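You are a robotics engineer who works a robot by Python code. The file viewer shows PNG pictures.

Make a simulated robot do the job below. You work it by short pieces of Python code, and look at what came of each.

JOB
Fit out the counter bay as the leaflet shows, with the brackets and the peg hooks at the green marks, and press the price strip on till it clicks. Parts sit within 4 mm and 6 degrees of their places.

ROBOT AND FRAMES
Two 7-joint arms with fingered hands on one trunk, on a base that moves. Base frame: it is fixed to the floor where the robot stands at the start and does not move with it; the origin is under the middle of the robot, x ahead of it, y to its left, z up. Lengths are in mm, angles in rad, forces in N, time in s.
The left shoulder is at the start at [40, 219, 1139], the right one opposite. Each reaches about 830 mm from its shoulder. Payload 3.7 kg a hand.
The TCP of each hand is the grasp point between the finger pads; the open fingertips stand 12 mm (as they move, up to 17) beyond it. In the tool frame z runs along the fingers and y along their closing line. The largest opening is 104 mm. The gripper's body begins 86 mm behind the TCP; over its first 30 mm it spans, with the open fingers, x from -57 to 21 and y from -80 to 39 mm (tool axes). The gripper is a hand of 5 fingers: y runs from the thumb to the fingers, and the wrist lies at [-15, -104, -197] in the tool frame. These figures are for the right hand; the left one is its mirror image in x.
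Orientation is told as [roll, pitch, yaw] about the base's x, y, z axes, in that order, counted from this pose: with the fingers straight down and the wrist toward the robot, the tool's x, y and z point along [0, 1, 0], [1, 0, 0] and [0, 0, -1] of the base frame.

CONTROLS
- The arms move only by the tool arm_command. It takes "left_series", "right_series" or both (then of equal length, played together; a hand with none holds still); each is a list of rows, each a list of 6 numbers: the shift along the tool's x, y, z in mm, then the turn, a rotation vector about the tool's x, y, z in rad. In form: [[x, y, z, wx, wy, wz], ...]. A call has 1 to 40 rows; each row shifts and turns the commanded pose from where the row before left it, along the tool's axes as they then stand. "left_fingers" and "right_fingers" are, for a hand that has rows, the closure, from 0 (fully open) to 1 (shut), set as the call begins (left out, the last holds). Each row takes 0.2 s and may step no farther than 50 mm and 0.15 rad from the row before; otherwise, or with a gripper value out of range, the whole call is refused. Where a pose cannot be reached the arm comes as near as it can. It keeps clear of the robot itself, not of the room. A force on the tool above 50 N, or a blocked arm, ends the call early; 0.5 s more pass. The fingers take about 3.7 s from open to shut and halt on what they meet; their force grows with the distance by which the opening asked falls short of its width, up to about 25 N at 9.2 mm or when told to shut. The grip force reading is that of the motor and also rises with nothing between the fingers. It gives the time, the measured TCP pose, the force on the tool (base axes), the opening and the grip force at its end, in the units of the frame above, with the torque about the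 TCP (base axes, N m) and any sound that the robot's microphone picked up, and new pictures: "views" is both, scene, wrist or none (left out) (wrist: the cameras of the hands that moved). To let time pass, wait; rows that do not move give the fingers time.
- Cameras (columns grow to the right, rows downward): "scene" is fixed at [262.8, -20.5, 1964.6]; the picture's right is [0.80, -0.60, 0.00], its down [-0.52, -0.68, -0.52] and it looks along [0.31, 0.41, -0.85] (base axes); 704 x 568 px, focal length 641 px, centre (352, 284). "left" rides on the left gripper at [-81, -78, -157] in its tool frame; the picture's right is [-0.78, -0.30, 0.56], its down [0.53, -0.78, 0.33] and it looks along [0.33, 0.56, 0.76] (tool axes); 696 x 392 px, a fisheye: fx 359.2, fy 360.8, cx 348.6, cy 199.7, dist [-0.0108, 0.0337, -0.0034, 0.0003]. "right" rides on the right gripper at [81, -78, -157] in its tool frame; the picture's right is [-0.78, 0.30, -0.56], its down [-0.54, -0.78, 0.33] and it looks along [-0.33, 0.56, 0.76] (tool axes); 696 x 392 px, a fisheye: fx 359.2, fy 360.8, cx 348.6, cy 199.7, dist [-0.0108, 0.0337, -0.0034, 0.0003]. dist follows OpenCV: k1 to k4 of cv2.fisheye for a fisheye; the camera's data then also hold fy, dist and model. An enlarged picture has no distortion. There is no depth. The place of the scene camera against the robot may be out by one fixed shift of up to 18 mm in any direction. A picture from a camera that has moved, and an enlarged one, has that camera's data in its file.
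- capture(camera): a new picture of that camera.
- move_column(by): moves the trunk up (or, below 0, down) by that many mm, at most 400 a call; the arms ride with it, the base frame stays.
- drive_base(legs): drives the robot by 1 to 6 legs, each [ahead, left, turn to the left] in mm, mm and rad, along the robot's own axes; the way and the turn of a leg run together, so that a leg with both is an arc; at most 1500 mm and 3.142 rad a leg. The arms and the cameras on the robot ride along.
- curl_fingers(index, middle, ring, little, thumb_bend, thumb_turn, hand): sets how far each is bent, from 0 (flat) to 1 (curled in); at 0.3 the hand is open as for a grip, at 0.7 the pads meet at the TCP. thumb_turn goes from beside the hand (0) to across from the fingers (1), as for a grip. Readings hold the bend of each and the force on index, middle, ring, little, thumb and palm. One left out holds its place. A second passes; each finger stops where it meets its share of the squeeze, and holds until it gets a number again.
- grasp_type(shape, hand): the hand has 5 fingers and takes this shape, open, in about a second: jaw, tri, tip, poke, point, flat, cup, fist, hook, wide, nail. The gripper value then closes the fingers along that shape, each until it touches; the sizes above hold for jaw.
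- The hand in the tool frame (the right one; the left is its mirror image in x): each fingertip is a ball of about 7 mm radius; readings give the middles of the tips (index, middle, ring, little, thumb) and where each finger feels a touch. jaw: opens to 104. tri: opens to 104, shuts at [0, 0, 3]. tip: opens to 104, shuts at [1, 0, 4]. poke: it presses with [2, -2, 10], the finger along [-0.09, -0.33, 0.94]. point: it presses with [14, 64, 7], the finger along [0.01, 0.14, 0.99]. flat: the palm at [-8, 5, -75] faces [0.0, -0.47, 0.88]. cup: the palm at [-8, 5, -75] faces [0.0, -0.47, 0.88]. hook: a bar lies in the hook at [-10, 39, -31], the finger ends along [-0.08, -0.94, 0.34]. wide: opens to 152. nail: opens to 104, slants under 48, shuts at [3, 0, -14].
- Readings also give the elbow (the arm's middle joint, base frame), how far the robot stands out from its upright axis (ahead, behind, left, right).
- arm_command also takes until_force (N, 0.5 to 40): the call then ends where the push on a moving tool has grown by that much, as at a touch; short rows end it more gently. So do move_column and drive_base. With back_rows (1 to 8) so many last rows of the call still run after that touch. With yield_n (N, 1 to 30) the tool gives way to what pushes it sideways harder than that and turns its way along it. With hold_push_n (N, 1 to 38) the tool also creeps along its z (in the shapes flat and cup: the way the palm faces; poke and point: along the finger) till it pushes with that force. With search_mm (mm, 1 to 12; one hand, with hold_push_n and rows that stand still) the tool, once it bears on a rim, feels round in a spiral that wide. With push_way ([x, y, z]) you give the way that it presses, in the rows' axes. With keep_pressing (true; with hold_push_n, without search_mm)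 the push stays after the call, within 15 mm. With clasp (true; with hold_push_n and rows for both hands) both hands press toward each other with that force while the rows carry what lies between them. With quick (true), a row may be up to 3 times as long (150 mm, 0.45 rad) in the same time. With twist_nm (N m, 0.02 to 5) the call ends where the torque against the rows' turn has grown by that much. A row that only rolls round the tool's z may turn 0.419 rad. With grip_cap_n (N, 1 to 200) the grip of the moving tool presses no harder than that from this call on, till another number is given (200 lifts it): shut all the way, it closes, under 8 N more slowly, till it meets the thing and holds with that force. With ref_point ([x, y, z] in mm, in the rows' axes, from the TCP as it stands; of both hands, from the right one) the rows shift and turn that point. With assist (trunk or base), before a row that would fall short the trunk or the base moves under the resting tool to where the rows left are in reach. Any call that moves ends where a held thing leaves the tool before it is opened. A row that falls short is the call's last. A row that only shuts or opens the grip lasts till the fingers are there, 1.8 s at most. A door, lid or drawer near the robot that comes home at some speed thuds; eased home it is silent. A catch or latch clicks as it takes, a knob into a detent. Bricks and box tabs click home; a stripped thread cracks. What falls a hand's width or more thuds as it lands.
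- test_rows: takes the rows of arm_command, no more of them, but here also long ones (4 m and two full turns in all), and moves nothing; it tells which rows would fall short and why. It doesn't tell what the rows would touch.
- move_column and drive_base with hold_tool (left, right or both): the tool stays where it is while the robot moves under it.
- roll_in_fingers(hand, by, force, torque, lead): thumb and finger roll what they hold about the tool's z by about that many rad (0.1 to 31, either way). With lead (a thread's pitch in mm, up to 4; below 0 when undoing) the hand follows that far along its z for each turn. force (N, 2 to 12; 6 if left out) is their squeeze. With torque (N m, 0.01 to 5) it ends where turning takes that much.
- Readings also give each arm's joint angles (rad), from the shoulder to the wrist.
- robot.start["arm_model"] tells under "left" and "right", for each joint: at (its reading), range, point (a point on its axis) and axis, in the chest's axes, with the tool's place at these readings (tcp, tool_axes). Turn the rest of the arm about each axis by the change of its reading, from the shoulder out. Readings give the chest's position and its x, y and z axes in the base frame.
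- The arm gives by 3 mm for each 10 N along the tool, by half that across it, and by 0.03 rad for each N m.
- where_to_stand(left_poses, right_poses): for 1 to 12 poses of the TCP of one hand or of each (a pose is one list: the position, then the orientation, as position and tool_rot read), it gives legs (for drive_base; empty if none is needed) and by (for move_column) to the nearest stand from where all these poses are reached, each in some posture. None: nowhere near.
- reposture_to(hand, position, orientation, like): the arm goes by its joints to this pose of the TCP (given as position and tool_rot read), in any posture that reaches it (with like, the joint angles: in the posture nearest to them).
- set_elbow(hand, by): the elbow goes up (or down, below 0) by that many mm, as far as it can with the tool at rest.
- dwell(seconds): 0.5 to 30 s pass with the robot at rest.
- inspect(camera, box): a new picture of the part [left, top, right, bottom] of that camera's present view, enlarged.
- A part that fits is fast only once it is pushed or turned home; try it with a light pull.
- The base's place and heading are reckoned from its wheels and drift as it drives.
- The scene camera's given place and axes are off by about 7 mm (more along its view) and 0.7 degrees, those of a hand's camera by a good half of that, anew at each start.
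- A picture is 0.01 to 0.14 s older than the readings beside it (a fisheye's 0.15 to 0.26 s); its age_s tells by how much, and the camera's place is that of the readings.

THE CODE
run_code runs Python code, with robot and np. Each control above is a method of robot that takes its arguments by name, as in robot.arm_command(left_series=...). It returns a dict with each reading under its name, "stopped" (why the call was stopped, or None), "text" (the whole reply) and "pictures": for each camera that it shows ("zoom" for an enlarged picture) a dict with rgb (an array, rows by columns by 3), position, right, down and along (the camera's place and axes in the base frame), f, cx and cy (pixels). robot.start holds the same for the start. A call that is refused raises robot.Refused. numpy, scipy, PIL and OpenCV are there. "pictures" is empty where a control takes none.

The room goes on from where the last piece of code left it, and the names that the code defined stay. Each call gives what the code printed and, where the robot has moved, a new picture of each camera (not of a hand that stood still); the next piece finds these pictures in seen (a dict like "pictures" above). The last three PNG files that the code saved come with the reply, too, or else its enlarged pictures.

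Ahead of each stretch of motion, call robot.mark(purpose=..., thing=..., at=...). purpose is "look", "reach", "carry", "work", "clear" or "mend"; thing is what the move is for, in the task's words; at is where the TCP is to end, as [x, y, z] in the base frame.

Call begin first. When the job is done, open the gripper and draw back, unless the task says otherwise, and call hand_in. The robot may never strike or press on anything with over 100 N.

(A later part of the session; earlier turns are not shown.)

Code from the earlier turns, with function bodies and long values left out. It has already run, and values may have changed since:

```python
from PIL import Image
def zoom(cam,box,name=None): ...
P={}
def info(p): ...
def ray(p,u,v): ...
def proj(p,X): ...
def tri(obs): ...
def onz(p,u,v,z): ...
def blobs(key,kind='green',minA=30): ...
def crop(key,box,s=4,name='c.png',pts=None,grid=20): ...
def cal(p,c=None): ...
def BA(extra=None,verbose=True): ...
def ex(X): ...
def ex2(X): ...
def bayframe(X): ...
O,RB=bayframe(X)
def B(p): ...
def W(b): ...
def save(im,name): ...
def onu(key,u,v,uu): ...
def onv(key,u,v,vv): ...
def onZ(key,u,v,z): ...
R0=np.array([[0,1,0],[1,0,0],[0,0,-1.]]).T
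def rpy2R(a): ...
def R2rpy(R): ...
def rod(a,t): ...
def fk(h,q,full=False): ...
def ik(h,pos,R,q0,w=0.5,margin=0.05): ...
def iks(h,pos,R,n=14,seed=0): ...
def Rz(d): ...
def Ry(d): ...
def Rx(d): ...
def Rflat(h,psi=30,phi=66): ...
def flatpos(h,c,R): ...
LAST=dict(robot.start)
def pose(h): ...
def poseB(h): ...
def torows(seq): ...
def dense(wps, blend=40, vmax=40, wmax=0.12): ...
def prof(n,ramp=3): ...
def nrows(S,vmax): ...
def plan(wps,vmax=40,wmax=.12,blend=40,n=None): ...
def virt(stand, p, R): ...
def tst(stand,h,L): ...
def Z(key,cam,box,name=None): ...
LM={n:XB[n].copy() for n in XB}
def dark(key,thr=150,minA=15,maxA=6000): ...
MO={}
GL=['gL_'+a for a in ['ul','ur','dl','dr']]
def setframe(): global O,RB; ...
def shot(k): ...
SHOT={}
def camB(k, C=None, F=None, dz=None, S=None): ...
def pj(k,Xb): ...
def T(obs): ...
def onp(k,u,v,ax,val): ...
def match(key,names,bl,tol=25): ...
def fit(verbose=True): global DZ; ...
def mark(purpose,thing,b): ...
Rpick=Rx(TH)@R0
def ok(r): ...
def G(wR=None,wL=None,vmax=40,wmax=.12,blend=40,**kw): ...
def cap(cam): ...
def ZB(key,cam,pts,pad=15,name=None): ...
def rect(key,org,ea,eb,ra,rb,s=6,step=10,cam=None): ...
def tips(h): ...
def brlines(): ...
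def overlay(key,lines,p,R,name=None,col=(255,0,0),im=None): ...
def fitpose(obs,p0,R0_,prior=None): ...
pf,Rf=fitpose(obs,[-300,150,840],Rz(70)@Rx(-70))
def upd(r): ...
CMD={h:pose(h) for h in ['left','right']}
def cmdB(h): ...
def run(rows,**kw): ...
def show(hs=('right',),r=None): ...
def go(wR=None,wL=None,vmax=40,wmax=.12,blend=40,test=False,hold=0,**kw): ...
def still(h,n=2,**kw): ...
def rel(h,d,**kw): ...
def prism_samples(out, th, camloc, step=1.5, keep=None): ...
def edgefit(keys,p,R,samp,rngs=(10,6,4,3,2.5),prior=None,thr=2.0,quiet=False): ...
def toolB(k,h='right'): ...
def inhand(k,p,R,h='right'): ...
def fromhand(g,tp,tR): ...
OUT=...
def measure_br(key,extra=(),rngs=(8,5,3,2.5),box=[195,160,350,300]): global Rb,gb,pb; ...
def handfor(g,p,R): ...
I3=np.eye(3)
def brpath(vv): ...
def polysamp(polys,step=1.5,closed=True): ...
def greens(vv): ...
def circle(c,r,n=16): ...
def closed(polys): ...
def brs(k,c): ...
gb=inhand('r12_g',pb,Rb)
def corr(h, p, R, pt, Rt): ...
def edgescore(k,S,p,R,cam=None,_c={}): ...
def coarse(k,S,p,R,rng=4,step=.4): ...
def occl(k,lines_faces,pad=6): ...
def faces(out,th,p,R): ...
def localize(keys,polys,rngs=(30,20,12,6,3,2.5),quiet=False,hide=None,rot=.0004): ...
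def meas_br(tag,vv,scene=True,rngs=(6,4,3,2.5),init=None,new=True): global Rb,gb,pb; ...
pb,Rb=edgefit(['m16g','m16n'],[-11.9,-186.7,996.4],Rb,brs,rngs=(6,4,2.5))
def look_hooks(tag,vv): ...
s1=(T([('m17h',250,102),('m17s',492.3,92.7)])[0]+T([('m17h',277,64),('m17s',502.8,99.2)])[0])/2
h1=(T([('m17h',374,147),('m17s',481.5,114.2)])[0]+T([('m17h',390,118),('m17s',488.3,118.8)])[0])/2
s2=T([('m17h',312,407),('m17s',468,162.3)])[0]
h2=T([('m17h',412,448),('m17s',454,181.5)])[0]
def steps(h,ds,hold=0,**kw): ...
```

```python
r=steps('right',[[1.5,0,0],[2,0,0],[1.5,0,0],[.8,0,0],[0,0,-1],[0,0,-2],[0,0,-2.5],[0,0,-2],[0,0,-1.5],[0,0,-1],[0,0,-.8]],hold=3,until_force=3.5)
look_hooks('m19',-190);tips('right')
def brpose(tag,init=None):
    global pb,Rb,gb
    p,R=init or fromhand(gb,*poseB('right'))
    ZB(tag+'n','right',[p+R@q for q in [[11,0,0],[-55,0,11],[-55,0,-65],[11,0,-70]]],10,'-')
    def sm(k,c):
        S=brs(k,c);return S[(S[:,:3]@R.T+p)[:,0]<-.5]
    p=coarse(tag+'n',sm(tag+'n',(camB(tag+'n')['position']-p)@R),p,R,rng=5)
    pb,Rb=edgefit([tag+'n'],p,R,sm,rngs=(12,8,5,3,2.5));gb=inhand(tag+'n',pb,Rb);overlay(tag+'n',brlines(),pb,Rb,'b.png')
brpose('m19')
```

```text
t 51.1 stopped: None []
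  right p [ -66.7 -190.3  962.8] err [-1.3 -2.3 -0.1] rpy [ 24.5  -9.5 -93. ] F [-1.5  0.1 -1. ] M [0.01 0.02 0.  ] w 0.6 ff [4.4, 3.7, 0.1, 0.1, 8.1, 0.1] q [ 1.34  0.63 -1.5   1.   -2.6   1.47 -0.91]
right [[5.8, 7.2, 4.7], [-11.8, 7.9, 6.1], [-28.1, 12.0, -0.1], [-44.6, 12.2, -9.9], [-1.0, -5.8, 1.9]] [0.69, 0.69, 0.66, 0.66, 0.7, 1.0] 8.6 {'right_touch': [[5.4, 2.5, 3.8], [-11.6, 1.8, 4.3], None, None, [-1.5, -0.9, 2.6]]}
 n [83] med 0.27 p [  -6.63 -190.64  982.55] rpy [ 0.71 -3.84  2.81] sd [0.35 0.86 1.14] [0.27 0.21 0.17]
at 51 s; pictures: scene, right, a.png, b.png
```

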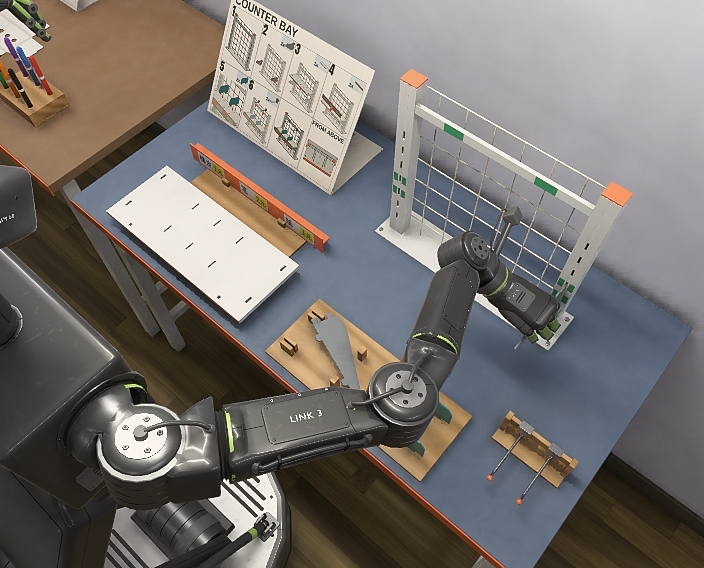

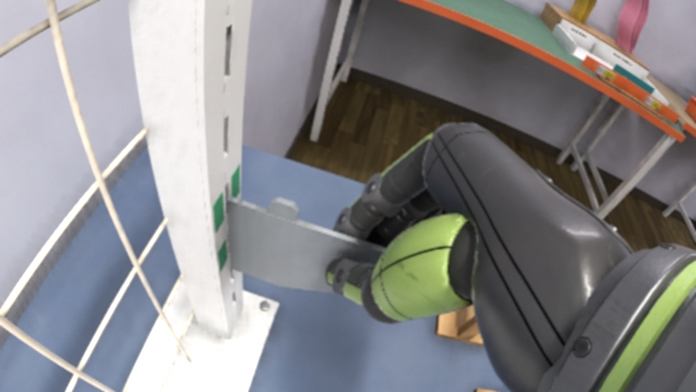

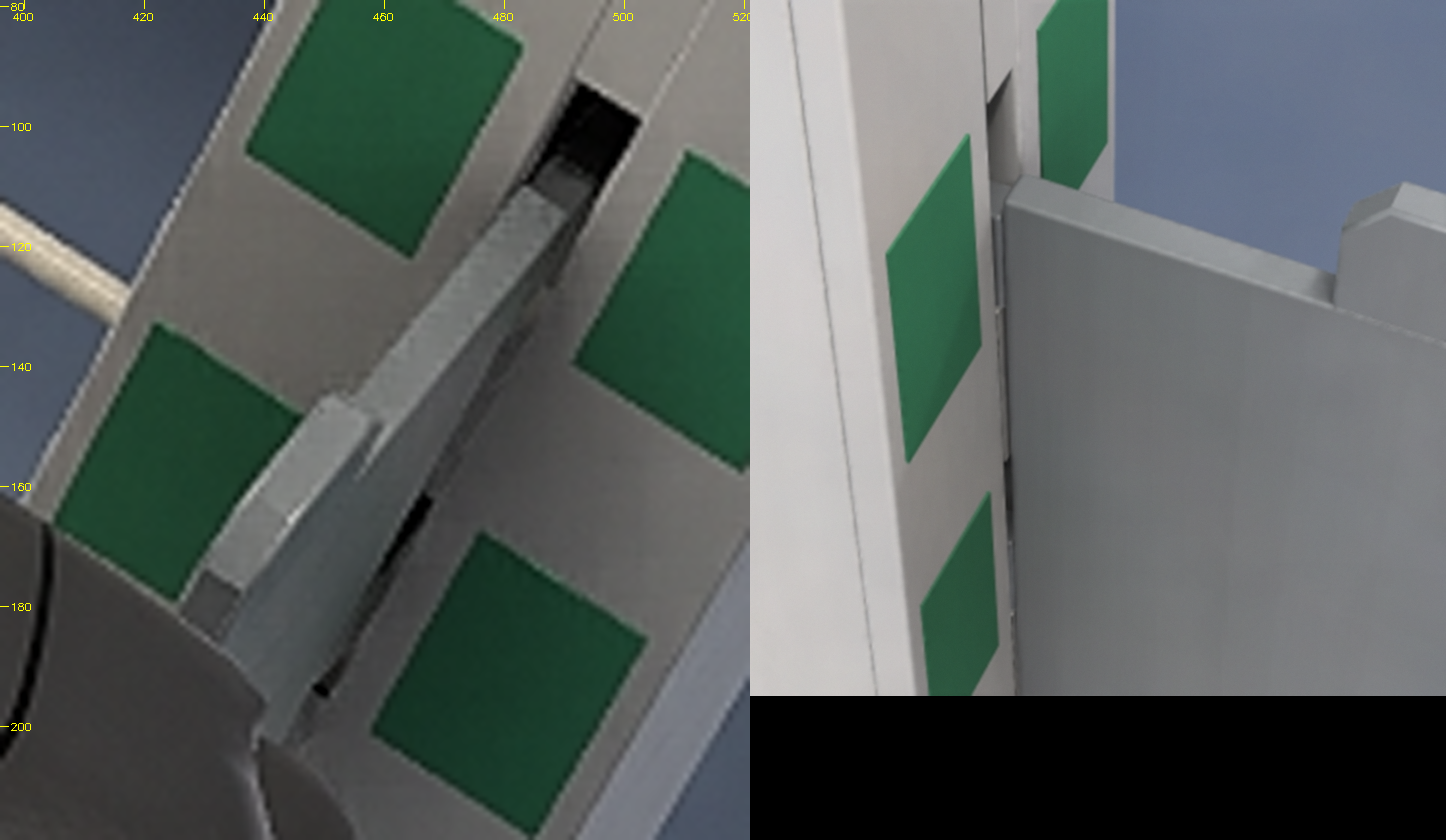

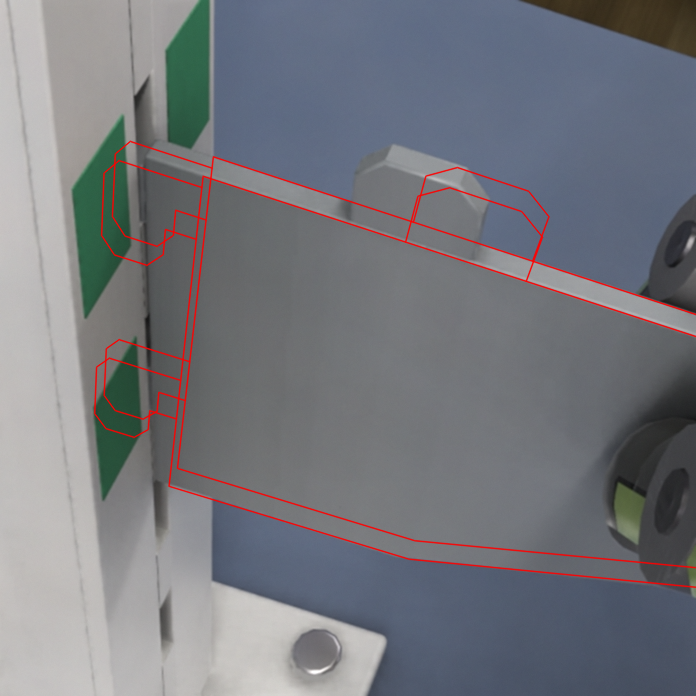

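```python
print(T([('m19h',256,199),('m19s',396+527/6,79+185/6)]),T([('m19h',272,173),('m19s',396+567/6,79+211/6)]),T([('m19h',238,103),('m19s',492.3,92.7)]))
save(rect('m19s',[0,0,984],[1,0,0],[0,1,0],[-180,10],[-202,-178],s=7,step=10),'a.png')
```

```text
(array([  -0.544, -188.314,  984.358]), array([0.197, 0.197])) (array([  -0.528, -190.791,  984.358]), array([0.169, 0.169])) (array([   0.203, -188.041,  993.787]), array([0.1, 0.1]))
at 51 s; pictures: a.png
```

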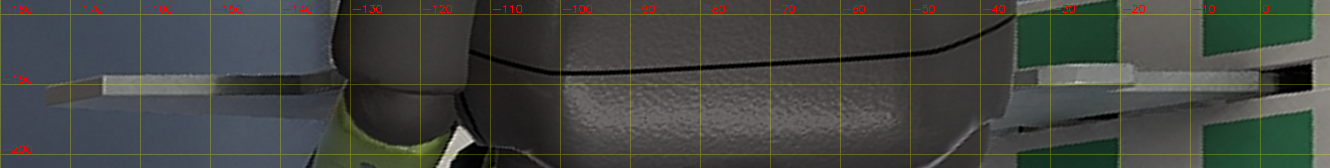

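```python
gb_good=fromhand  # placeholder
p,R=cmdB('right')
mark('clear','right bracket',p+[-25,0,70])
r=still('right',1,right_fingers=0.8)
r=G([(p+[-6,0,40],R),(p+[-25,5,70],R)],vmax=25)
ZB('s20','scene',[[0,-190,1000],[0,-190,920],[-190,-190,1000]],12,'-')
save(rect('s20',[0,0,984],[1,0,0],[0,1,0],[-180,10],[-202,-178],s=7,step=10),'a.png')
Z('s_f2','scene',[270,295,390,410],'-')
def brs_all(k,c): return prism_samples(OUT,3,c,keep=(lambda q:q[0]>-35) if P[k]['cam']=='right' else None)
pf,Rf=edgefit(['s_f2','r_f1','r11_n'],pf,Rf,brs_all,rngs=(10,6,4,3))
overlay('s_f2',brlines(),pf,Rf,'b.png');
```

```text
t 52.4 stopped: None []
  right p [ -64.4 -188.6  962.3] err [ 1.1 -0.6 -0.6] rpy [ 24.5  -9.5 -93. ] F [-1.   0.1  0.1] M [-0.01  0.    0.01] w 22.1 ff [0.1, 0.0, 0.0, 0.1, 0.0, 0.1] q [ 1.34  0.63 -1.5   1.   -2.6   1.46 -0.91]
t 53.9 stopped: None []
  right p [ -90.7 -185.2 1033.3] err [-0.2 -2.2  0.4] rpy [ 24.6  -9.4 -93. ] F [-0.8 -0.4 -0.1] M [-0.04  0.03 -0.02] w 22.0 ff [0.0, 0.0, 0.1, 0.0, 0.0, 0.0] q [ 1.45  0.75 -1.48  1.25 -2.56  1.64 -0.94]
 n [471, 100, 157] med 0.51 p [-308.13  151.98  852.93] rpy [-60.78 -11.6   71.97] sd [0.04 0.04 0.07] [0.09 0.07 0.03]
at 54 s; pictures: scene, right, a.png, b.png
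```

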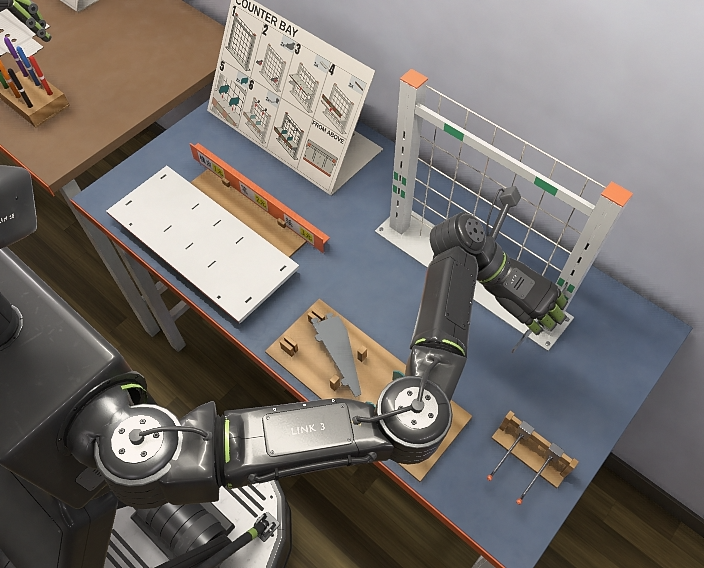

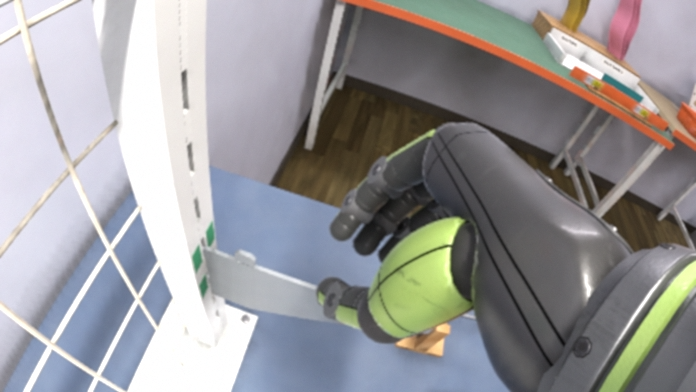

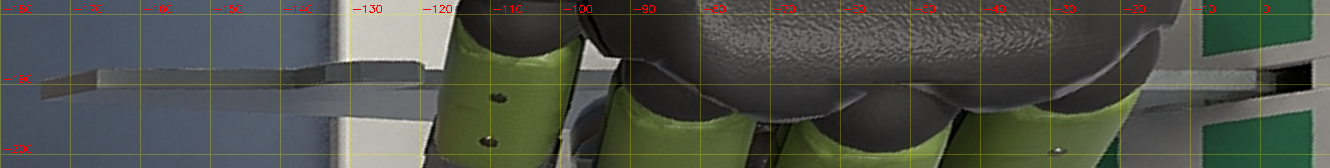

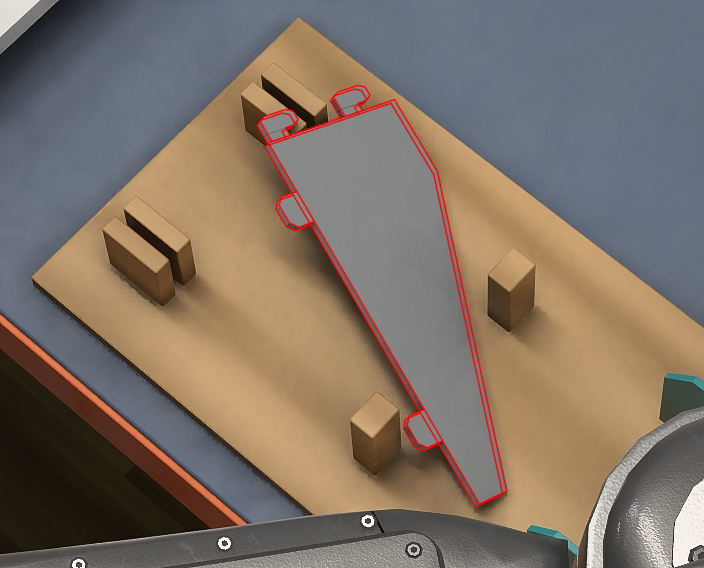

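```python
k='r5_n';tp,tR=toolB(k)
def ontool(k,u,v,x,h='right'):
    tp,tR=toolB(k,h);o,d=ray(camB(k),u,v);o=(o-tp)@tR;d=d@tR;return (o+d*(x-o[0])/d[0]).round(1)
print('thumb IP',ontool(k,472,438,9),'MCP ring',ontool(k,575,500,5),'idx DIP',ontool(k,527,130,16),'PIP',ontool(k,614,37,18))
def seg(a,b,r,n=6): return [np.r_[np.array(a,float)*(1-t)+np.array(b,float)*t,r] for t in np.linspace(0,1,n)]
def handmodel(op):
    y=op/2+7.5
    M={'thumb':seg([0,-y,3],[0,-y-9,-22],8)+seg([0,-y-9,-22],[0,-y*.7-22,-50],11)+seg([0,-y*.7-22,-60],[0,-35,-100],17),
       'body':seg([-40,-55,-110],[0,-55,-110],25)+seg([-15,-71,-153],[-15,-104,-197],42),'cam':seg([81,-78,-157],[20,-85,-165],25)}
    for n,x,z in [('i',6,4),('m',-11,4),('r',-28,0),('l',-43,-12)]: M[n]=seg([x,y,z],[x,y+14,z-20],8)+seg([x,y+14,z-20],[x,y+20,z-45],10)
    return {k:np.array(v) for k,v in M.items()}
BOX={'board':([-399,-190,700],[-240,199,810]),'table':([-416,-420,770],[207,810,802]),'nblk':([-375,150,800],[-354,180,840]),'npost':([-373,38,800],[-356,50,852]),'fblk':([-295,150,800],[-274,180,840]),'fpost':([-293,38,800],[-276,50,852]),'div':([-367,-167,800],[-362,-33,877])}
def clear(p,R,op,BOX=BOX):
    out={}
    for n,S in handmodel(op).items():
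        Q=S[:,:3]@R.T+p
        out[n]=min((round(float((np.linalg.norm(Q-np.clip(Q,lo,hi),axis=1)-S[:,3]).min()),1),b) for b,(lo,hi) in BOX.items())
    return out
def grip_on(pf,Rf,a,c,th,roll):
    # hand pose on a flat part: th leans the tool toward the hooks, roll>0 leans the wrist toward the finger side
    return pf+Rf@[a,0,c],Rf@Rx(roll)@Ry(-th)@Rz(-90)@R0
for th in [20,30]:
  for roll in [0,10,18]:
    p,R=grip_on(pf,Rf,-58,-15,th,roll)
    print(th,roll,p.round(1),'wrist',(p+R@[-15,-104,-197]).round(0),clear(p,R,16))
```

```text
thumb IP [  9.  -30.8 -21.4] MCP ring [  5.  -39.8 -45.2] idx DIP [ 16.   21.9 -17. ] PIP [ 18.   29.4 -40.3]
20 0 [-312.8   95.3  834.1] wrist [-535.   84.  815.] {'thumb': (0.5, 'board'), 'body': (-1.8, 'table'), 'cam': (62.4, 'table'), 'i': (29.9, 'board'), 'm': (23.4, 'fpost'), 'r': (11.4, 'fpost'), 'l': (9.1, 'npost')}
20 10 [-312.8   95.3  834.1] wrist [-535.   77.  850.] {'thumb': (2.8, 'board'), 'body': (11.5, 'table'), 'cam': (75.9, 'table'), 'i': (28.2, 'board'), 'm': (18.9, 'fpost'), 'r': (10.5, 'fpost'), 'l': (14.1, 'fpost')}
20 18 [-312.8   95.3  834.1] wrist [-530.   69.  878.] {'thumb': (4.0, 'board'), 'body': (23.2, 'table'), 'cam': (88.5, 'table'), 'i': (26.6, 'board'), 'm': (15.5, 'fpost'), 'r': (7.6, 'fpost'), 'l': (12.8, 'fpost')}
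30 0 [-312.8   95.3  834.1] wrist [-530.   53.  801.] {'thumb': (-2.2, 'board'), 'body': (-13.3, 'table'), 'cam': (60.2, 'table'), 'i': (30.6, 'board'), 'm': (20.2, 'fpost'), 'r': (9.3, 'fpost'), 'l': (9.0, 'fpost')}
30 10 [-312.8   95.3  834.1] wrist [-531.   47.  834.] {'thumb': (3.0, 'board'), 'body': (-2.1, 'table'), 'cam': (70.8, 'table'), 'i': (29.0, 'board'), 'm': (15.8, 'fpost'), 'r': (6.9, 'fpost'), 'l': (7.7, 'fpost')}
30 18 [-312.8   95.3  834.1] wrist [-528.   40.  860.] {'thumb': (4.2, 'board'), 'body': (8.8, 'table'), 'cam': (81.4, 'table'), 'i': (27.5, 'board'), 'm': (12.7, 'fpost'), 'r': (3.5, 'fpost'), 'l': (7.1, 'fpost')}
at 54 s; pictures: none, as the robot has not moved
```

```python
pg,Rg=grip_on(pf,Rf,-56,-17,21,19);pg=pg-Rf[:,1]*0.8
cdir=Rf[:,2]
for d in [0,15,36]: print(d,(pg+cdir*d).round(1),clear(pg+cdir*d,Rg,15))
print(clear(pg+cdir*40+[0,0,30],Rg,15))
for n,t in [('th',[0,-15,2.6]),('i',[6.5,14.3,3.6]),('m',[-10.6,15,4]),('r',[-27.5,14.7,0]),('l',[-43,17.7,-11.7])]: print(n,((pg+Rg@t-pf)@Rf).round(1))
p,R=cmdB('right')
w=[([-200,-90,1045],Rz(-55)@Rpick),(pg+cdir*45+[0,-10,75],Rg),(pg+cdir*36,Rg)]
go(w+[(pg,Rg)],test=2)
pc=(W(pg)-LAST['chest position'])@np.array(LAST['chest axes']).T;Rc=np.array(LAST['chest axes'])@RB@Rg
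print(ik('right',pc,Rc,LAST['right_joint angles']))
```

```text
0 [-310.2   96.6  834.2] {'thumb': (4.6, 'board'), 'body': (22.6, 'table'), 'cam': (88.0, 'table'), 'i': (26.3, 'board'), 'm': (14.9, 'fpost'), 'r': (4.9, 'fpost'), 'l': (9.8, 'fpost')}
15 [-323.1   99.2  841.4] {'thumb': (11.8, 'board'), 'body': (34.2, 'table'), 'cam': (101.9, 'table'), 'i': (33.4, 'board'), 'm': (25.8, 'board'), 'r': (19.1, 'fpost'), 'l': (16.5, 'npost')}
36 [-341.1  102.9  851.4] {'thumb': (21.8, 'board'), 'body': (52.3, 'table'), 'cam': (121.6, 'table'), 'i': (43.5, 'board'), 'm': (32.4, 'npost'), 'r': (18.3, 'npost'), 'l': (5.5, 'npost')}
{'thumb': (43.2, 'nblk'), 'body': (77.2, 'npost'), 'cam': (147.8, 'table'), 'i': (64.9, 'npost'), 'm': (49.3, 'npost'), 'r': (34.1, 'npost'), 'l': (23.8, 'npost')}
th [-55.1  14.2 -14.4]
i [-48.6 -14.  -22.6]
m [-64.5 -12.5 -29. ]
r [-81.7 -11.5 -31.1]
l [-100.3  -16.1  -27. ]
20 rows: ['right hand would fall short: row 11, 12, 13, 14, 15, 16, 17, 18, 19 (row 11: joint 5 at its end (1 is at the shoulder); short by 20.0 mm and 0.07 rad; another posture of the arm reaches the last pose; with assist the robot looks for a place from which the rows are in reach)']
(array([ 1.472,  0.054, -2.516,  2.018, -2.812,  1.957, -0.061]), np.float64(130.1118719446275))
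at 54 s; pictures: scene
```

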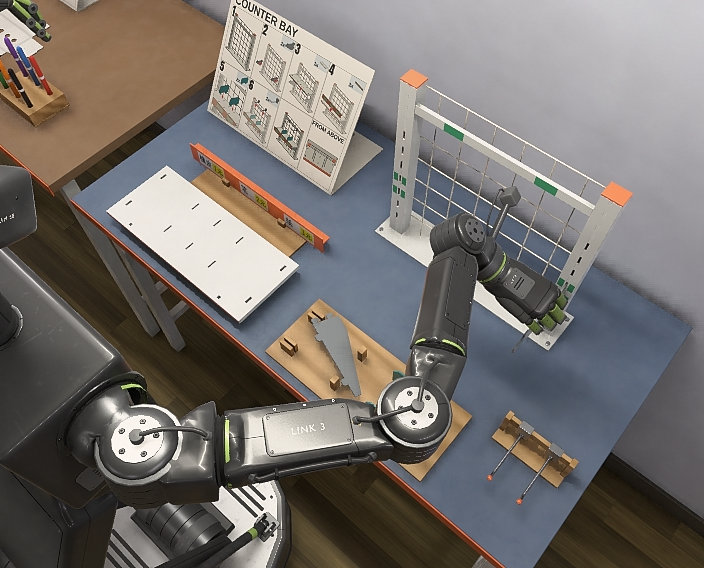

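```python
def tochest(p,R):
    A=np.array(LAST['chest axes']);return A@(W(p)-LAST['chest position']),A@RB@R
def armpts(h,q):
    A=np.array(LAST['chest axes']);return B(fk(h,q,True)[2]@A+LAST['chest position'])
for h in ['right','left']:
    for q in sorted(iks(h,*tochest(pg,Rg),n=20),key=lambda q:q[1]): print(h,q.round(2),'elbow',armpts(h,q)[3].round(0))
pe,Re=grip_on(np.array([0,190,984.]),I3,-56,-17,21,-10)
print(pe,np.degrees(R2rpy(Re)))
go(None,[([-370,400,1080],Rz(-10)@Ry(-20)@R0),(pg+cdir*45+[0,10,75],Rg),(pg+cdir*36,Rg),(pg,Rg)],test=2)
r=robot.test_rows(left_series=torows([cmdB('left'),(pg+[0,0,100],Rg),(pg,Rg),(pg+[0,0,100],Rg),(pe+[-40,0,10],Re),(pe,Re)]));print(r['text'])
for h in ['right','left']:
    for q in sorted(iks(h,*tochest(pe,Re),n=12),key=lambda q:q[1]): print(h,q.round(2),'elbow',armpts(h,q)[3].round(0))
```

```text
right [-0.45 -0.35  0.16  1.92  1.55 -0.27 -1.37] elbow [-804.  137.  946.]
right [-0.47 -0.18  0.02  1.92  1.76 -0.09 -1.46] elbow [-815.   86.  936.]
right [-0.46 -0.02 -0.11  1.92  1.38  0.09 -0.97] elbow [-815.   38.  930.]
right [-0.37  0.32 -0.4   1.92 -1.46 -0.47  2.12] elbow [-785.  -63.  934.]
right [-0.35  0.36 -0.44  1.92  1.7   0.51 -1.02] elbow [-779.  -74.  936.]
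right [-0.2   0.57 -0.7   1.92  1.8   0.77 -0.94] elbow [-733. -130.  952.]
right [-0.01  0.71 -0.98  1.92 -1.25 -0.99  2.28] elbow [-683. -164.  972.]
right [ 0.1   0.76 -1.13  1.92 -1.21 -1.09  2.32] elbow [-659. -175.  982.]
right [ 0.27  0.8  -1.35  1.92 -1.14 -1.22  2.38] elbow [-625. -184.  998.]
right [ 0.6   0.8  -1.76  1.92 -1.02 -1.43  2.5 ] elbow [-563. -185. 1027.]
left [ 0.02 -0.35 -0.98  1.2   1.47  1.03 -2.02] elbow [-674.  344.  932.]
left [ 0.02 -0.35 -0.98  1.2   1.47  1.03 -2.02] elbow [-674.  344.  932.]
left [ 0.03 -0.35 -0.99  1.2  -1.66 -1.04  1.12] elbow [-672.  345.  932.]
left [ 0.07 -0.33 -1.04  1.2  -1.6  -1.08  1.12] elbow [-662.  351.  930.]
left [ 0.08 -0.32 -1.06  1.2   1.56  1.09 -2.02] elbow [-659.  352.  930.]
left [ 0.13 -0.29 -1.13  1.2  -1.49 -1.15  1.12] elbow [-644.  360.  929.]
left [ 0.21 -0.26 -1.24  1.2  -1.37 -1.24  1.13] elbow [-622.  368.  930.]
left [ 0.51 -0.22 -1.63  1.2  -0.95 -1.53  1.26] elbow [-543.  379.  957.]
left [ 0.44 -0.22 -1.54  1.2  -1.05 -1.47  1.22] elbow [-561.  379.  948.]
[-56. 190. 967.] [ 21. -10. -90.]
22 rows: ['left hand would fall short: row 6, 7, 8, 9, 10, 11, 12, 13, 14, 15, 16, 17, 18, 19, 20, 21 (row 6: joint 4 at its end (1 is at the shoulder); short by 21.0 mm and 0.017 rad; the last pose is in reach with the trunk moved by -100.0 mm; with assist the robot looks for a place from which the rows are in reach)']
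left hand would fall short: row 1, 2, 3, 4, 5 (row 1: joint 4 at its end (1 is at the shoulder); short by 497.0 mm and 0.716 rad; another posture of the arm reaches the last pose; with assist the robot looks for a place from which the rows are in reach)
left fingertips at the last pose, as now bent (base frame): [[804.0, 510.0, 974.0], [820.0, 513.0, 980.0], [834.0, 516.0, 989.0], [840.0, 525.0, 1012.0], [787.0, 624.0, 957.0]]
left [ 1.22 -0.35  0.49  0.47  0.23 -1.24 -1.68] elbow [-403.  367. 1135.]
left [ 1.2  -0.15 -0.39  0.47  1.04 -1.12 -1.49] elbow [-393.  411. 1129.]
left [ 1.22 -0.12 -0.53  0.47  1.18 -1.08 -1.47] elbow [-391.  418. 1132.]
left [ 1.28 -0.06 -0.93  0.47 -1.58  0.98  1.69] elbow [-385.  434. 1145.]
left [ 1.45 -0.01 -1.7   0.47 -0.75  0.81  1.6 ] elbow [-377.  444. 1183.]
at 54 s; pictures: scene
```

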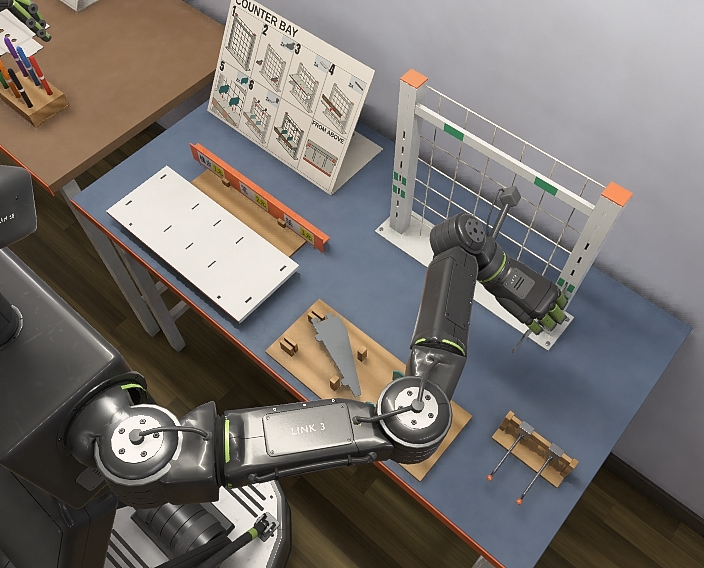

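```python
def handpts(h,q,op=100):
    A=np.array(LAST['chest axes']);p,R=fk(h,q);p=B(p@A+LAST['chest position']);R=RB.T@A.T@R
    S=np.vstack(list(handmodel(op).values())).copy()
    if h=='left': S[:,0]*=-1
    return S[:,:3]@R.T+p,S[:,3],p
sh=np.array([45.,10,0])
print([ (q.round(2)) for q in iks('right',*tochest(pe-sh,Re),n=12)])
ph=pg+cdir*45+[0,-10,110]
for pa,Ra in [([-330,-150,1080],cmdB('right')[1]),([-330,-100,1080],Rz(-60)@Rpick)]:
    q=np.array(LAST['right_joint angles'])
    for p_,R_ in plan([cmdB('right'),(np.array(pa,float),Ra)]): q,e=ik('right',*tochest(p_,R_),q)
    q1,e1=ik('right',*tochest(ph-sh,Rg),np.array([0.1,0.9,-1.1,2.2,-1.2,-0.9,2.25]))
    print(q.round(2),e,q1.round(2),e1)
    for t in np.linspace(0,1,9):
        Q,rr,p_=handpts('right',q*(1-t)+q1*t,20);Q=Q+sh
        print(round(t,2),(p_+sh).round(0),'min z',int((Q[:,2]-rr).min()),'max u',int((Q[:,0]+rr).max()),'min u',int((Q[:,0]-rr).min()))
```

```text
[array([ 1.07, -0.35, -0.56,  0.67, -0.58, -1.87,  2.07]), array([ 1.3 , -0.19, -1.36,  0.67,  0.38, -1.9 ,  2.38]), array([ 1.09, -0.32, -0.68,  0.67, -0.44, -1.89,  2.11]), array([ 1.07, -0.35, -0.56,  0.67, -0.58, -1.87,  2.07]), array([ 1.07, -0.35, -0.56,  0.67, -0.58, -1.87,  2.07]), array([ 1.07, -0.35, -0.56,  0.67, -0.58, -1.87,  2.07]), array([ 1.29, -0.19, -1.32,  0.67, -2.81,  1.9 , -0.77]), array([ 1.14, -0.27, -0.86,  0.67, -0.22, -1.91,  2.18])]
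[ 2.16  1.17 -2.19  2.33 -2.17  1.96 -0.4 ] 0.0003243635420062492 [-0.51  0.71 -0.58  2.46 -1.22 -0.88  1.9 ] 11.138608281833042
0.0 [-285. -140. 1080.] min z 1063 max u -244 min u -414
0.12 [-286.  -23.  991.] min z 967 max u -247 min u -417
0.25 [-329.  102.  941.] min z 916 max u -266 min u -430
0.38 [-383.  209.  942.] min z 910 max u -310 min u -466
0.5 [-415.  281.  983.] min z 954 max u -378 min u -497
0.62 [-409.  305. 1031.] min z 936 max u -386 min u -502
0.75 [-372.  277. 1051.] min z 960 max u -350 min u -549
0.88 [-338.  203. 1024.] min z 972 max u -309 min u -566
1.0 [-346.   96.  957.] min z 935 max u -322 min u -605
[ 1.51  1.43 -1.35  2.42 -2.18  1.68 -1.08] 5.7236225825647514e-05 [-0.51  0.71 -0.58  2.46 -1.22 -0.88  1.9 ] 11.138608281833042
0.0 [-285.  -90. 1080.] min z 1062 max u -259 min u -449
0.12 [-285.   24. 1033.] min z 1003 max u -259 min u -442
0.25 [-311.  126. 1015.] min z 976 max u -271 min u -444
0.38 [-340.  200. 1027.] min z 979 max u -290 min u -455
0.5 [-353.  238. 1050.] min z 990 max u -334 min u -474
0.62 [-348.  242. 1065.] min z 947 max u -327 min u -500
0.75 [-333.  216. 1057.] min z 951 max u -317 min u -531
0.88 [-326.  165. 1019.] min z 972 max u -300 min u -566
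1.0 [-346.   96.  957.] min z 935 max u -322 min u -605
at 54 s; pictures: none, as the robot has not moved
```

```python
mark('mend','fallen bracket',pg)
r=G([([-200,-160,1070],Rz(-80)@Rpick),([-315,-100,1075],Rz(-60)@Rpick)],right_fingers=0.855)
ph=pg+cdir*45+[0,-5,90]
q=np.array(LAST['right_joint angles'])
q1,e1=ik('right',*tochest(ph,Rg),np.array([0.1,0.9,-1.1,2.2,-1.2,-0.9,2.25]));print(q1,e1)
for t in np.linspace(0,1,9):
    Q,rr,p_=handpts('right',q*(1-t)+q1*t,20)
    print(round(t,2),(p_).round(0),'min z',int((Q[:,2]-rr).min()),'max u',int((Q[:,0]+rr).max()),'min u',int((Q[:,0]-rr).min()))
```

```text
t 56.2 stopped: None []
  right p [-315.9 -102.4 1076.7] err [-0.9 -2.4  1.7] rpy [ 20.5  -0.1 -60.1] F [-0.6 -0.5 -0.1] M [-0.    0.03  0.03] w 14.1 ff [0.0, 0.0, 0.0, 0.0, 0.0, 0.0] q [ 1.45  1.42 -1.31  2.37 -2.22  1.65 -1.09]
[ 0.035  0.875 -1.055  2.364 -1.049 -1.214  2.002] 0.0009428107391564025
0.0 [-316. -105. 1076.] min z 1058 max u -290 min u -482
0.12 [-312.    7. 1035.] min z 1004 max u -287 min u -475
0.25 [-331.  105. 1026.] min z 983 max u -301 min u -476
0.38 [-349.  172. 1040.] min z 990 max u -318 min u -483
0.5 [-354.  204. 1059.] min z 992 max u -335 min u -497
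0.62 [-346.  207. 1065.] min z 948 max u -327 min u -518
0.75 [-333.  187. 1049.] min z 950 max u -316 min u -543
0.88 [-329.  149. 1008.] min z 969 max u -304 min u -573
1.0 [-349.  100.  946.] min z 924 max u -325 min u -607
at 56 s; pictures: scene, right
```

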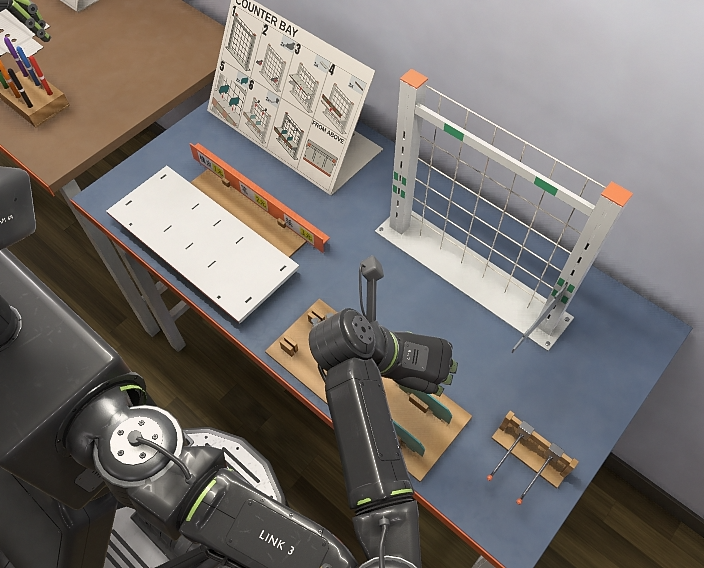

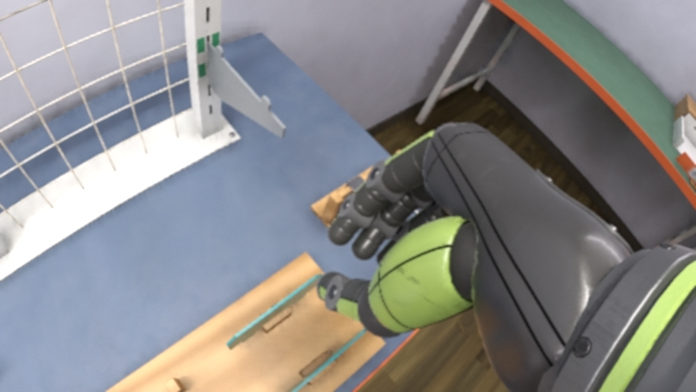

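```python
ZB('r21','right',[[0,-190,1000],[0,-190,910],[-170,-190,1000]],14,'-');ZB('s21','scene',[[0,-190,1000],[0,-190,920],[-190,-190,1000]],12,'-')
def brs_all(k,c): return prism_samples(OUT,3,c,keep=lambda q:q[0]<-1)
def repost(h,p,R,like):
    r=upd(robot.reposture_to(hand=h,position=[float(x) for x in W(p)],orientation=[float(x) for x in R2rpy(RB@R)],like=[float(x) for x in like]))
    CMD[h]=pose(h) if r['stopped'] else (W(p),RB@R);show([h],r);return r
r=repost('right',ph,Rg,q1)
pR,RR=edgefit(['s21'],[-.3,-189.7,984],I3,brs_all,rngs=(4,3,2.5),prior=lambda p,R:[(p[2]-984)*10,(p[0]+.3)*10])
save(np.hstack([overlay('r21',brlines(),pR,RR)[:568],overlay('s21',brlines(),pR,RR)]),'a.png')
```

```text
t 60.4 stopped: None []
  right p [-350.    98.9  946. ] err [-1.2 -0.7  0.3] rpy [ 36.2 -40.7 -28.2] F [-0.3  0.4  0.1] M [ 0.    0.   -0.02] w 14.2 ff [0.1, 0.1, 0.1, 0.1, 0.0, 0.0] q [-0.02  0.87 -0.99  2.37 -1.05 -1.18  1.98]
 n [356] med 0.25 p [  -0.29 -189.41  984.  ] rpy [ 0.1  -0.01 -0.05] sd [0.1  0.05 0.1 ] [0.04 0.29 0.03]
at 60 s; pictures: scene, right, a.png
```

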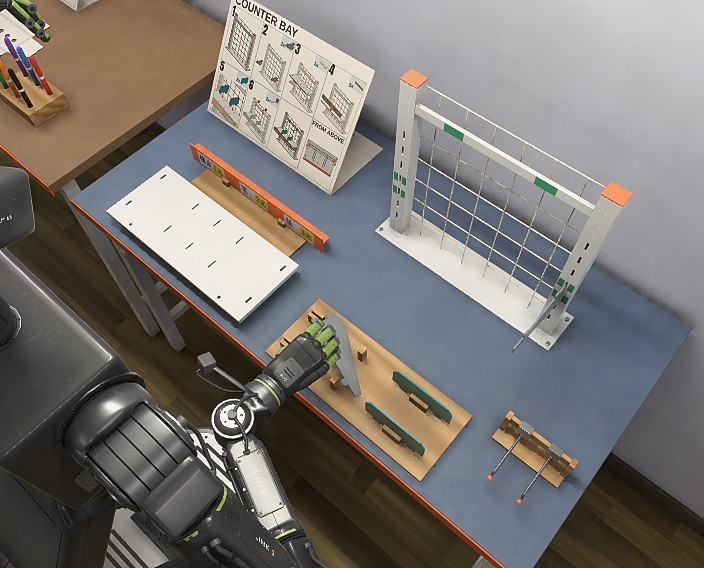

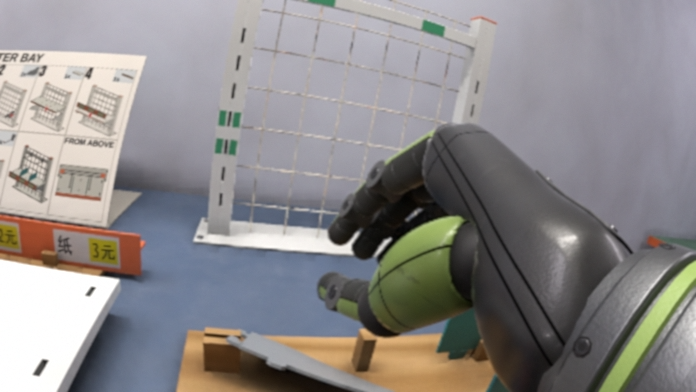

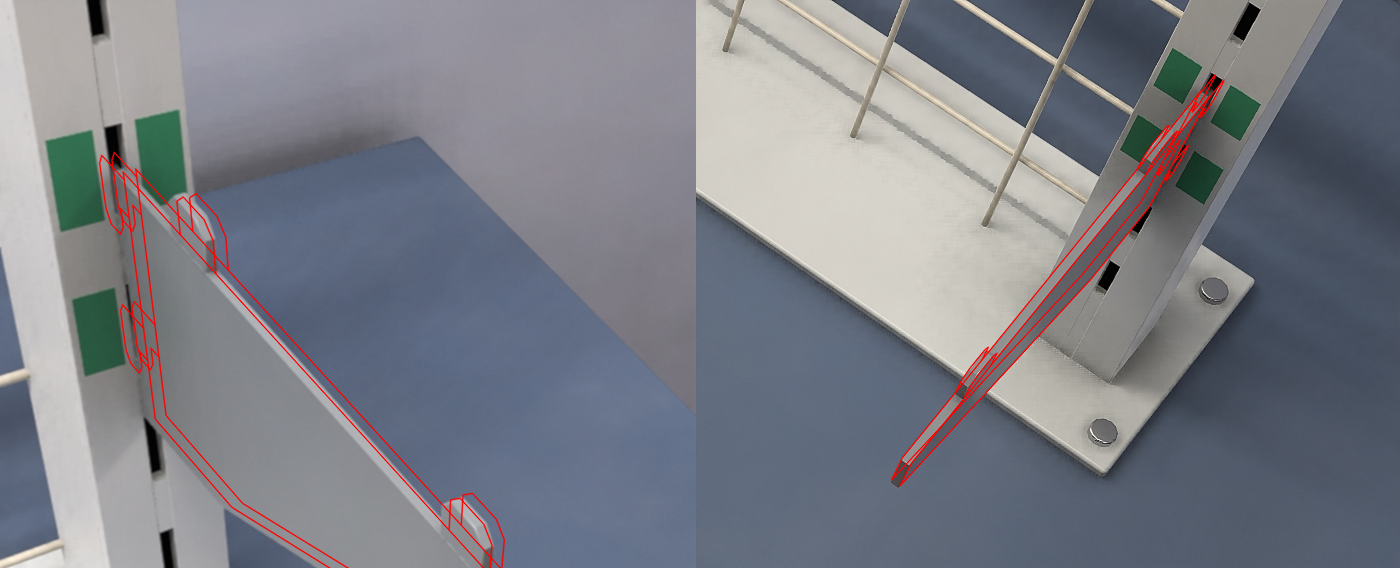

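```python
ZB('r22g','right',[LM[n] for n in GL],20,'-');match('r22g',GL,blobs('r22g'),40)
ZB('r22s','right',[LM[n] for n in ['Sbr','Sfr']],20,'-');match('r22s',['Sbr','Sfr'],dark('r22s',160),30)
r=G([(pg+cdir*40+[0,0,25],Rg),(pg+cdir*34+[0,0,3],Rg)],vmax=22,hold=1)
ZB('r23','right',[pf+Rf@q for q in [[11,0,0],[-60,0,11],[-60,0,-60],[11,0,-70],[30,20,0]]],14,'-')
overlay('r23',brlines(),pf,Rf,'a.png');tips('right')
```

```text
r22g gL_ul [ 6.  20.6] 7364; r22g gL_ur [ 6.3 20. ] 7080; r22g gL_dl [ 7.  20.4] 6915; r22g gL_dr [ 7.2 19.8] 6672; 
r22s Sbr [ 2.9 18.3] 1102; r22s Sfr [-0.3 29.7] 4513; 
t 62.7 stopped: None []
  right p [-339.2  102.5  854.1] err [ 0.2 -0.   0.6] rpy [ 36.3 -40.7 -28.2] F [-0.4 -0.5 -0.2] M [-0.03 -0.01 -0.01] w 14.2 ff [0.0, 0.0, 0.1, 0.1, 0.1, 0.1] q [-0.04  0.76 -1.04  2.03 -1.25 -1.08  2.24]
right [[5.7, 14.7, 4.0], [-10.7, 15.4, 4.4], [-27.5, 15.3, -0.2], [-42.9, 16.6, -12.3], [-0.4, -14.6, 2.1]] [0.64, 0.64, 0.65, 0.64, 0.65, 1.0] 0.1 {}
at 63 s; pictures: scene, right, a.png
```

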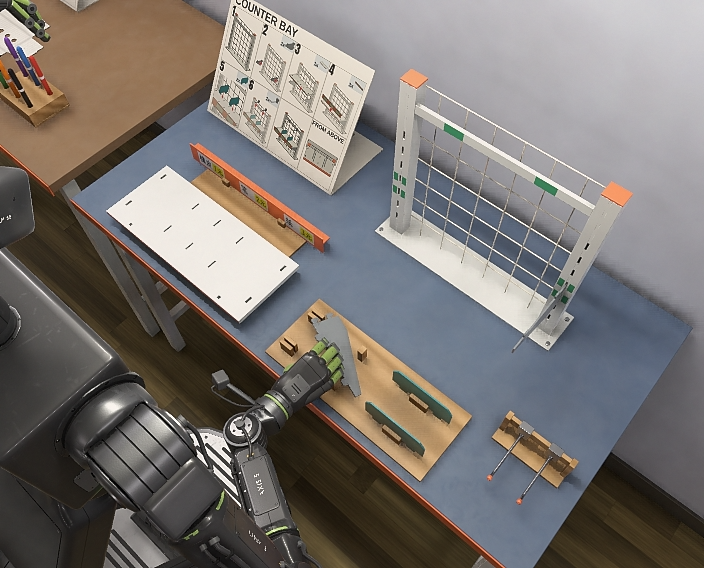

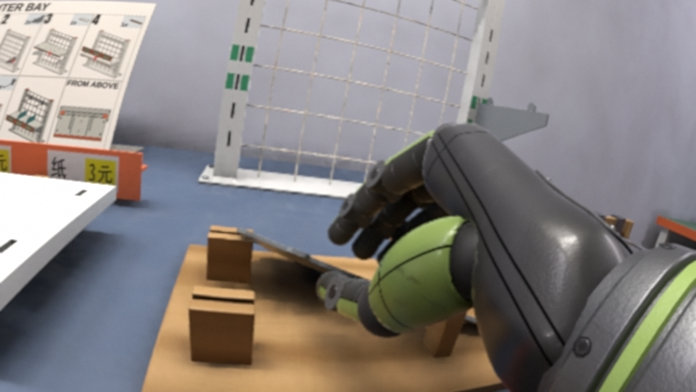

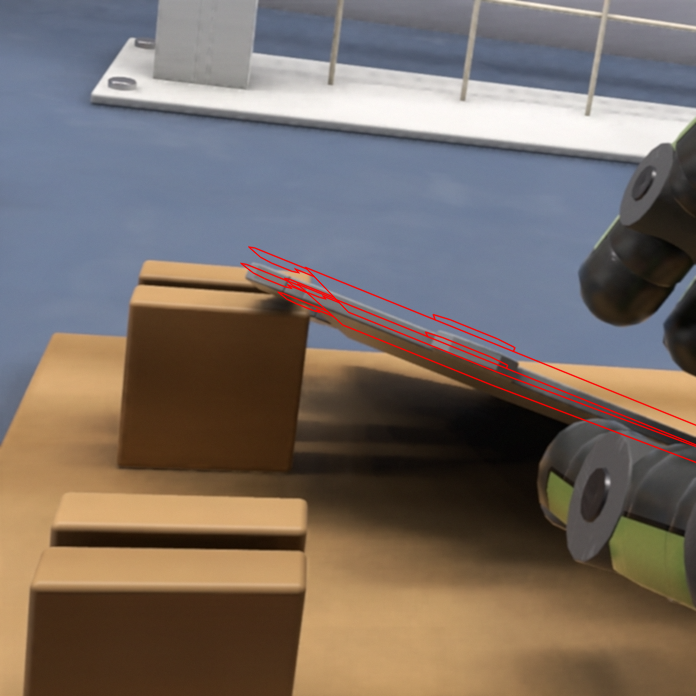

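```python
ZB('r23g','right',[LM[n] for n in GL],20,'-');match('r23g',GL,blobs('r23g'),40)
MO['r23']={'scrL':(122.5,81),'wire1':(331,84)}
MO.pop('r12_g',None)
for s in list(SHOT):
    if s[0]=='scene': SHOT.pop(s)
fit()
overlay('r23',brlines(),pf,Rf,'a.png');show()
```

```text
r23g gL_ul [ 2.6 12.2] 8865; r23g gL_ur [ 3.  11.7] 8507; r23g gL_dl [ 3.3 12.1] 8273; r23g gL_dr [ 3.7 11.6] 7971; 
scene [12.521  8.161 -7.063] [-0.063 -0.246  0.25 ] sd [1.082 1.229 0.858]
left [-0.777 -0.25   4.326] [ 0.059 -0.177 -0.143] sd [1.088 0.9   1.017]
right [ 1.417  2.008 -0.846] [-0.121 -0.085  0.086] sd [0.66  0.677 0.948]
frame [891.059 392.599   0.193] [0.675 0.707 0.002] dz 0.06 0.95
{'s_ul': 0.2, 'l_ul': 0.3, 'r_bay': 0.1, 's_ur': 0.4, 'r_ur': 0.3, 'l_bay': 0.2, 'l_ur': 0.4, 'r_ul': 0.3, 's_hk': 0.4, 'l_hk': 0.5, 'r_hk': 0.3, 'r_br': 1.0, 'l_br': 0.6, 's_br': 0.5, 's_dv': 0.7, 'r_dv': 0.9, 'l_dv': 0.7, 's_shr': 0.3, 'r_sh': 0.5, 'l_shr': 0.4, 's_shl': 0.1, 'l_sh': 0.3, 'r1_sh': 0.2, 'l1_sh': 0.1, 'r1_ul': 0.4, 'r2_gr': 0.1, 'r2_sh': 0.3, 'r2_sc': 0.4, 'r3_gr': 0.2, 'r3_sh': 0.2, 'r4_gl': 0.8, 'r4_hk': 0.6, 'r5_gr': 0.1, 'r5_sh': 0.4, 'r22g': 0.4, 'r22s': 0.8, 'r23g': 0.4, 'r23': 1.1}
left [ 229.  300. 1386.] [-0.23  0.07  0.14] [-0.  -0.7  0.3]
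left [ 293.  839. 1469.] [ 0.23 -0.22 -0.08] [ 0.4  0.5 -0.4]
right [ 279.  121. 1476.] [ 0.23  0.08 -0.46] [-0.1 -0.2 -0.4]
right [ 355.  447. 1028.] [-0.9  -3.    1.12] [ 1.4 -1.3  1.4]
right [364. 452. 935.] [-0.21 -0.85 -0.3 ] [ 1.6 -0.6  1.1]
right [ 376.  672. 1561.] [ 0.38 -0.39 -0.29] [0.6 1.1 0.9]
right [ 429.  444. 1082.] [-0.49  0.24  0.25] [-0.2 -1.5 -0.7]
right [ 509.  452. 1091.] [-0.17 -0.33  0.66] [-1.1 -0.3  0.9]
right [ 510.  451. 1039.] [-0.61  0.41 -0.7 ] [ 0.1 -2.2 -0.6]
right [ 749.  641. 1157.] [1.33 1.04 1.38] [ 2.   3.5 -1.4]
  right p [-339.2  102.6  854.1] err [ 0.2 -0.   0.6] rpy [ 36.3 -40.7 -28.2] F [-0.4 -0.5 -0.2] M [-0.03 -0.01 -0.01] w 14.2 ff [0.0, 0.0, 0.1, 0.1, 0.1, 0.1] q [-0.04  0.76 -1.04  2.03 -1.25 -1.08  2.24]
at 63 s; pictures: a.png
```

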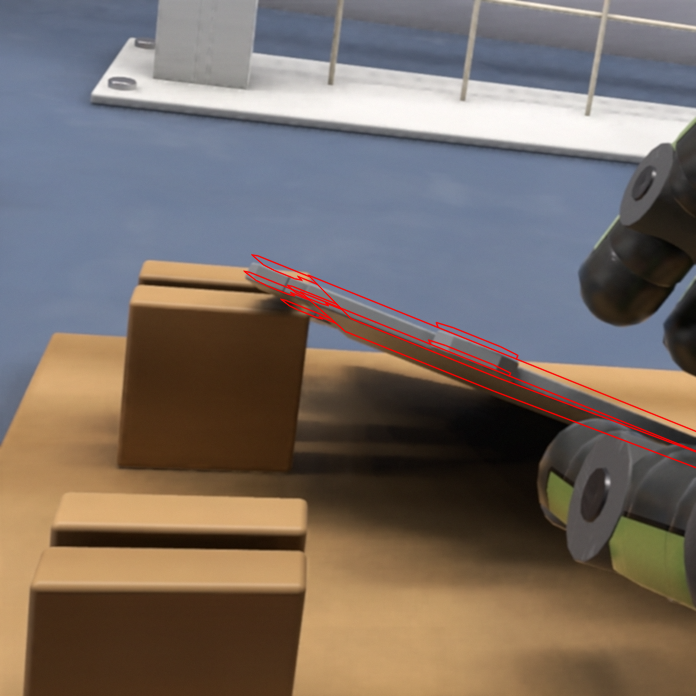

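```python
pg2=pg+Rf[:,1]*2.2
r=G([(pg2+cdir*26,Rg),(pg2,Rg)],vmax=5,blend=3,until_force=4)
if not r['stopped']:
    r=still('right',1,right_fingers=1.0,grip_cap_n=10);tips('right')
ZB('r24','right',[pf+Rf@q for q in [[11,0,0],[-90,0,11],[-90,20,-60],[11,0,-70],[30,20,0]]],14,'-')
overlay('r24',brlines(),pf,Rf,'a.png');Z('s24','scene',[270,295,390,410],'b.png');
```

```text
t 65.2 stopped: None []
  right p [-309.3   96.3  833. ] err [ 1.8 -0.9  0.7] rpy [ 36.3 -40.6 -28.2] F [ 1.1  0.2 -0.1] M [ 0.02 -0.01  0.02] w 14.2 ff [0.1, 0.0, 0.0, 0.0, 0.0, 0.0] q [ 0.02  0.72 -1.02  1.91 -1.24 -1.01  2.31]
t 66.7 stopped: None []
  right p [-310.8   96.9  833.7] err [ 0.2 -0.3  1.4] rpy [ 36.1 -41.  -27.9] F [ 0.4 -0.1  1.5] M [-0.14 -0.08  0.09] w 0.1 ff [4.5, 5.4, 2.1, 1.5, 10.6, 0.1] q [ 0.02  0.73 -1.02  1.91 -1.25 -1.01  2.3 ]
right [[6.3, 5.8, 4.3], [-10.9, 8.2, 3.2], [-27.8, 8.5, 0.2], [-43.0, 6.0, -12.0], [-0.4, -7.1, 3.2]] [0.7, 0.69, 0.69, 0.71, 0.7, 1.0] 10.2 {'right_touch': [[4.4, 2.2, 4.9], [-12.0, 2.7, 6.4], [-28.0, 4.4, 2.6], [-42.3, 0.9, -10.1], [1.6, -2.7, -0.8]]}
at 67 s; pictures: scene, right, a.png, b.png
```

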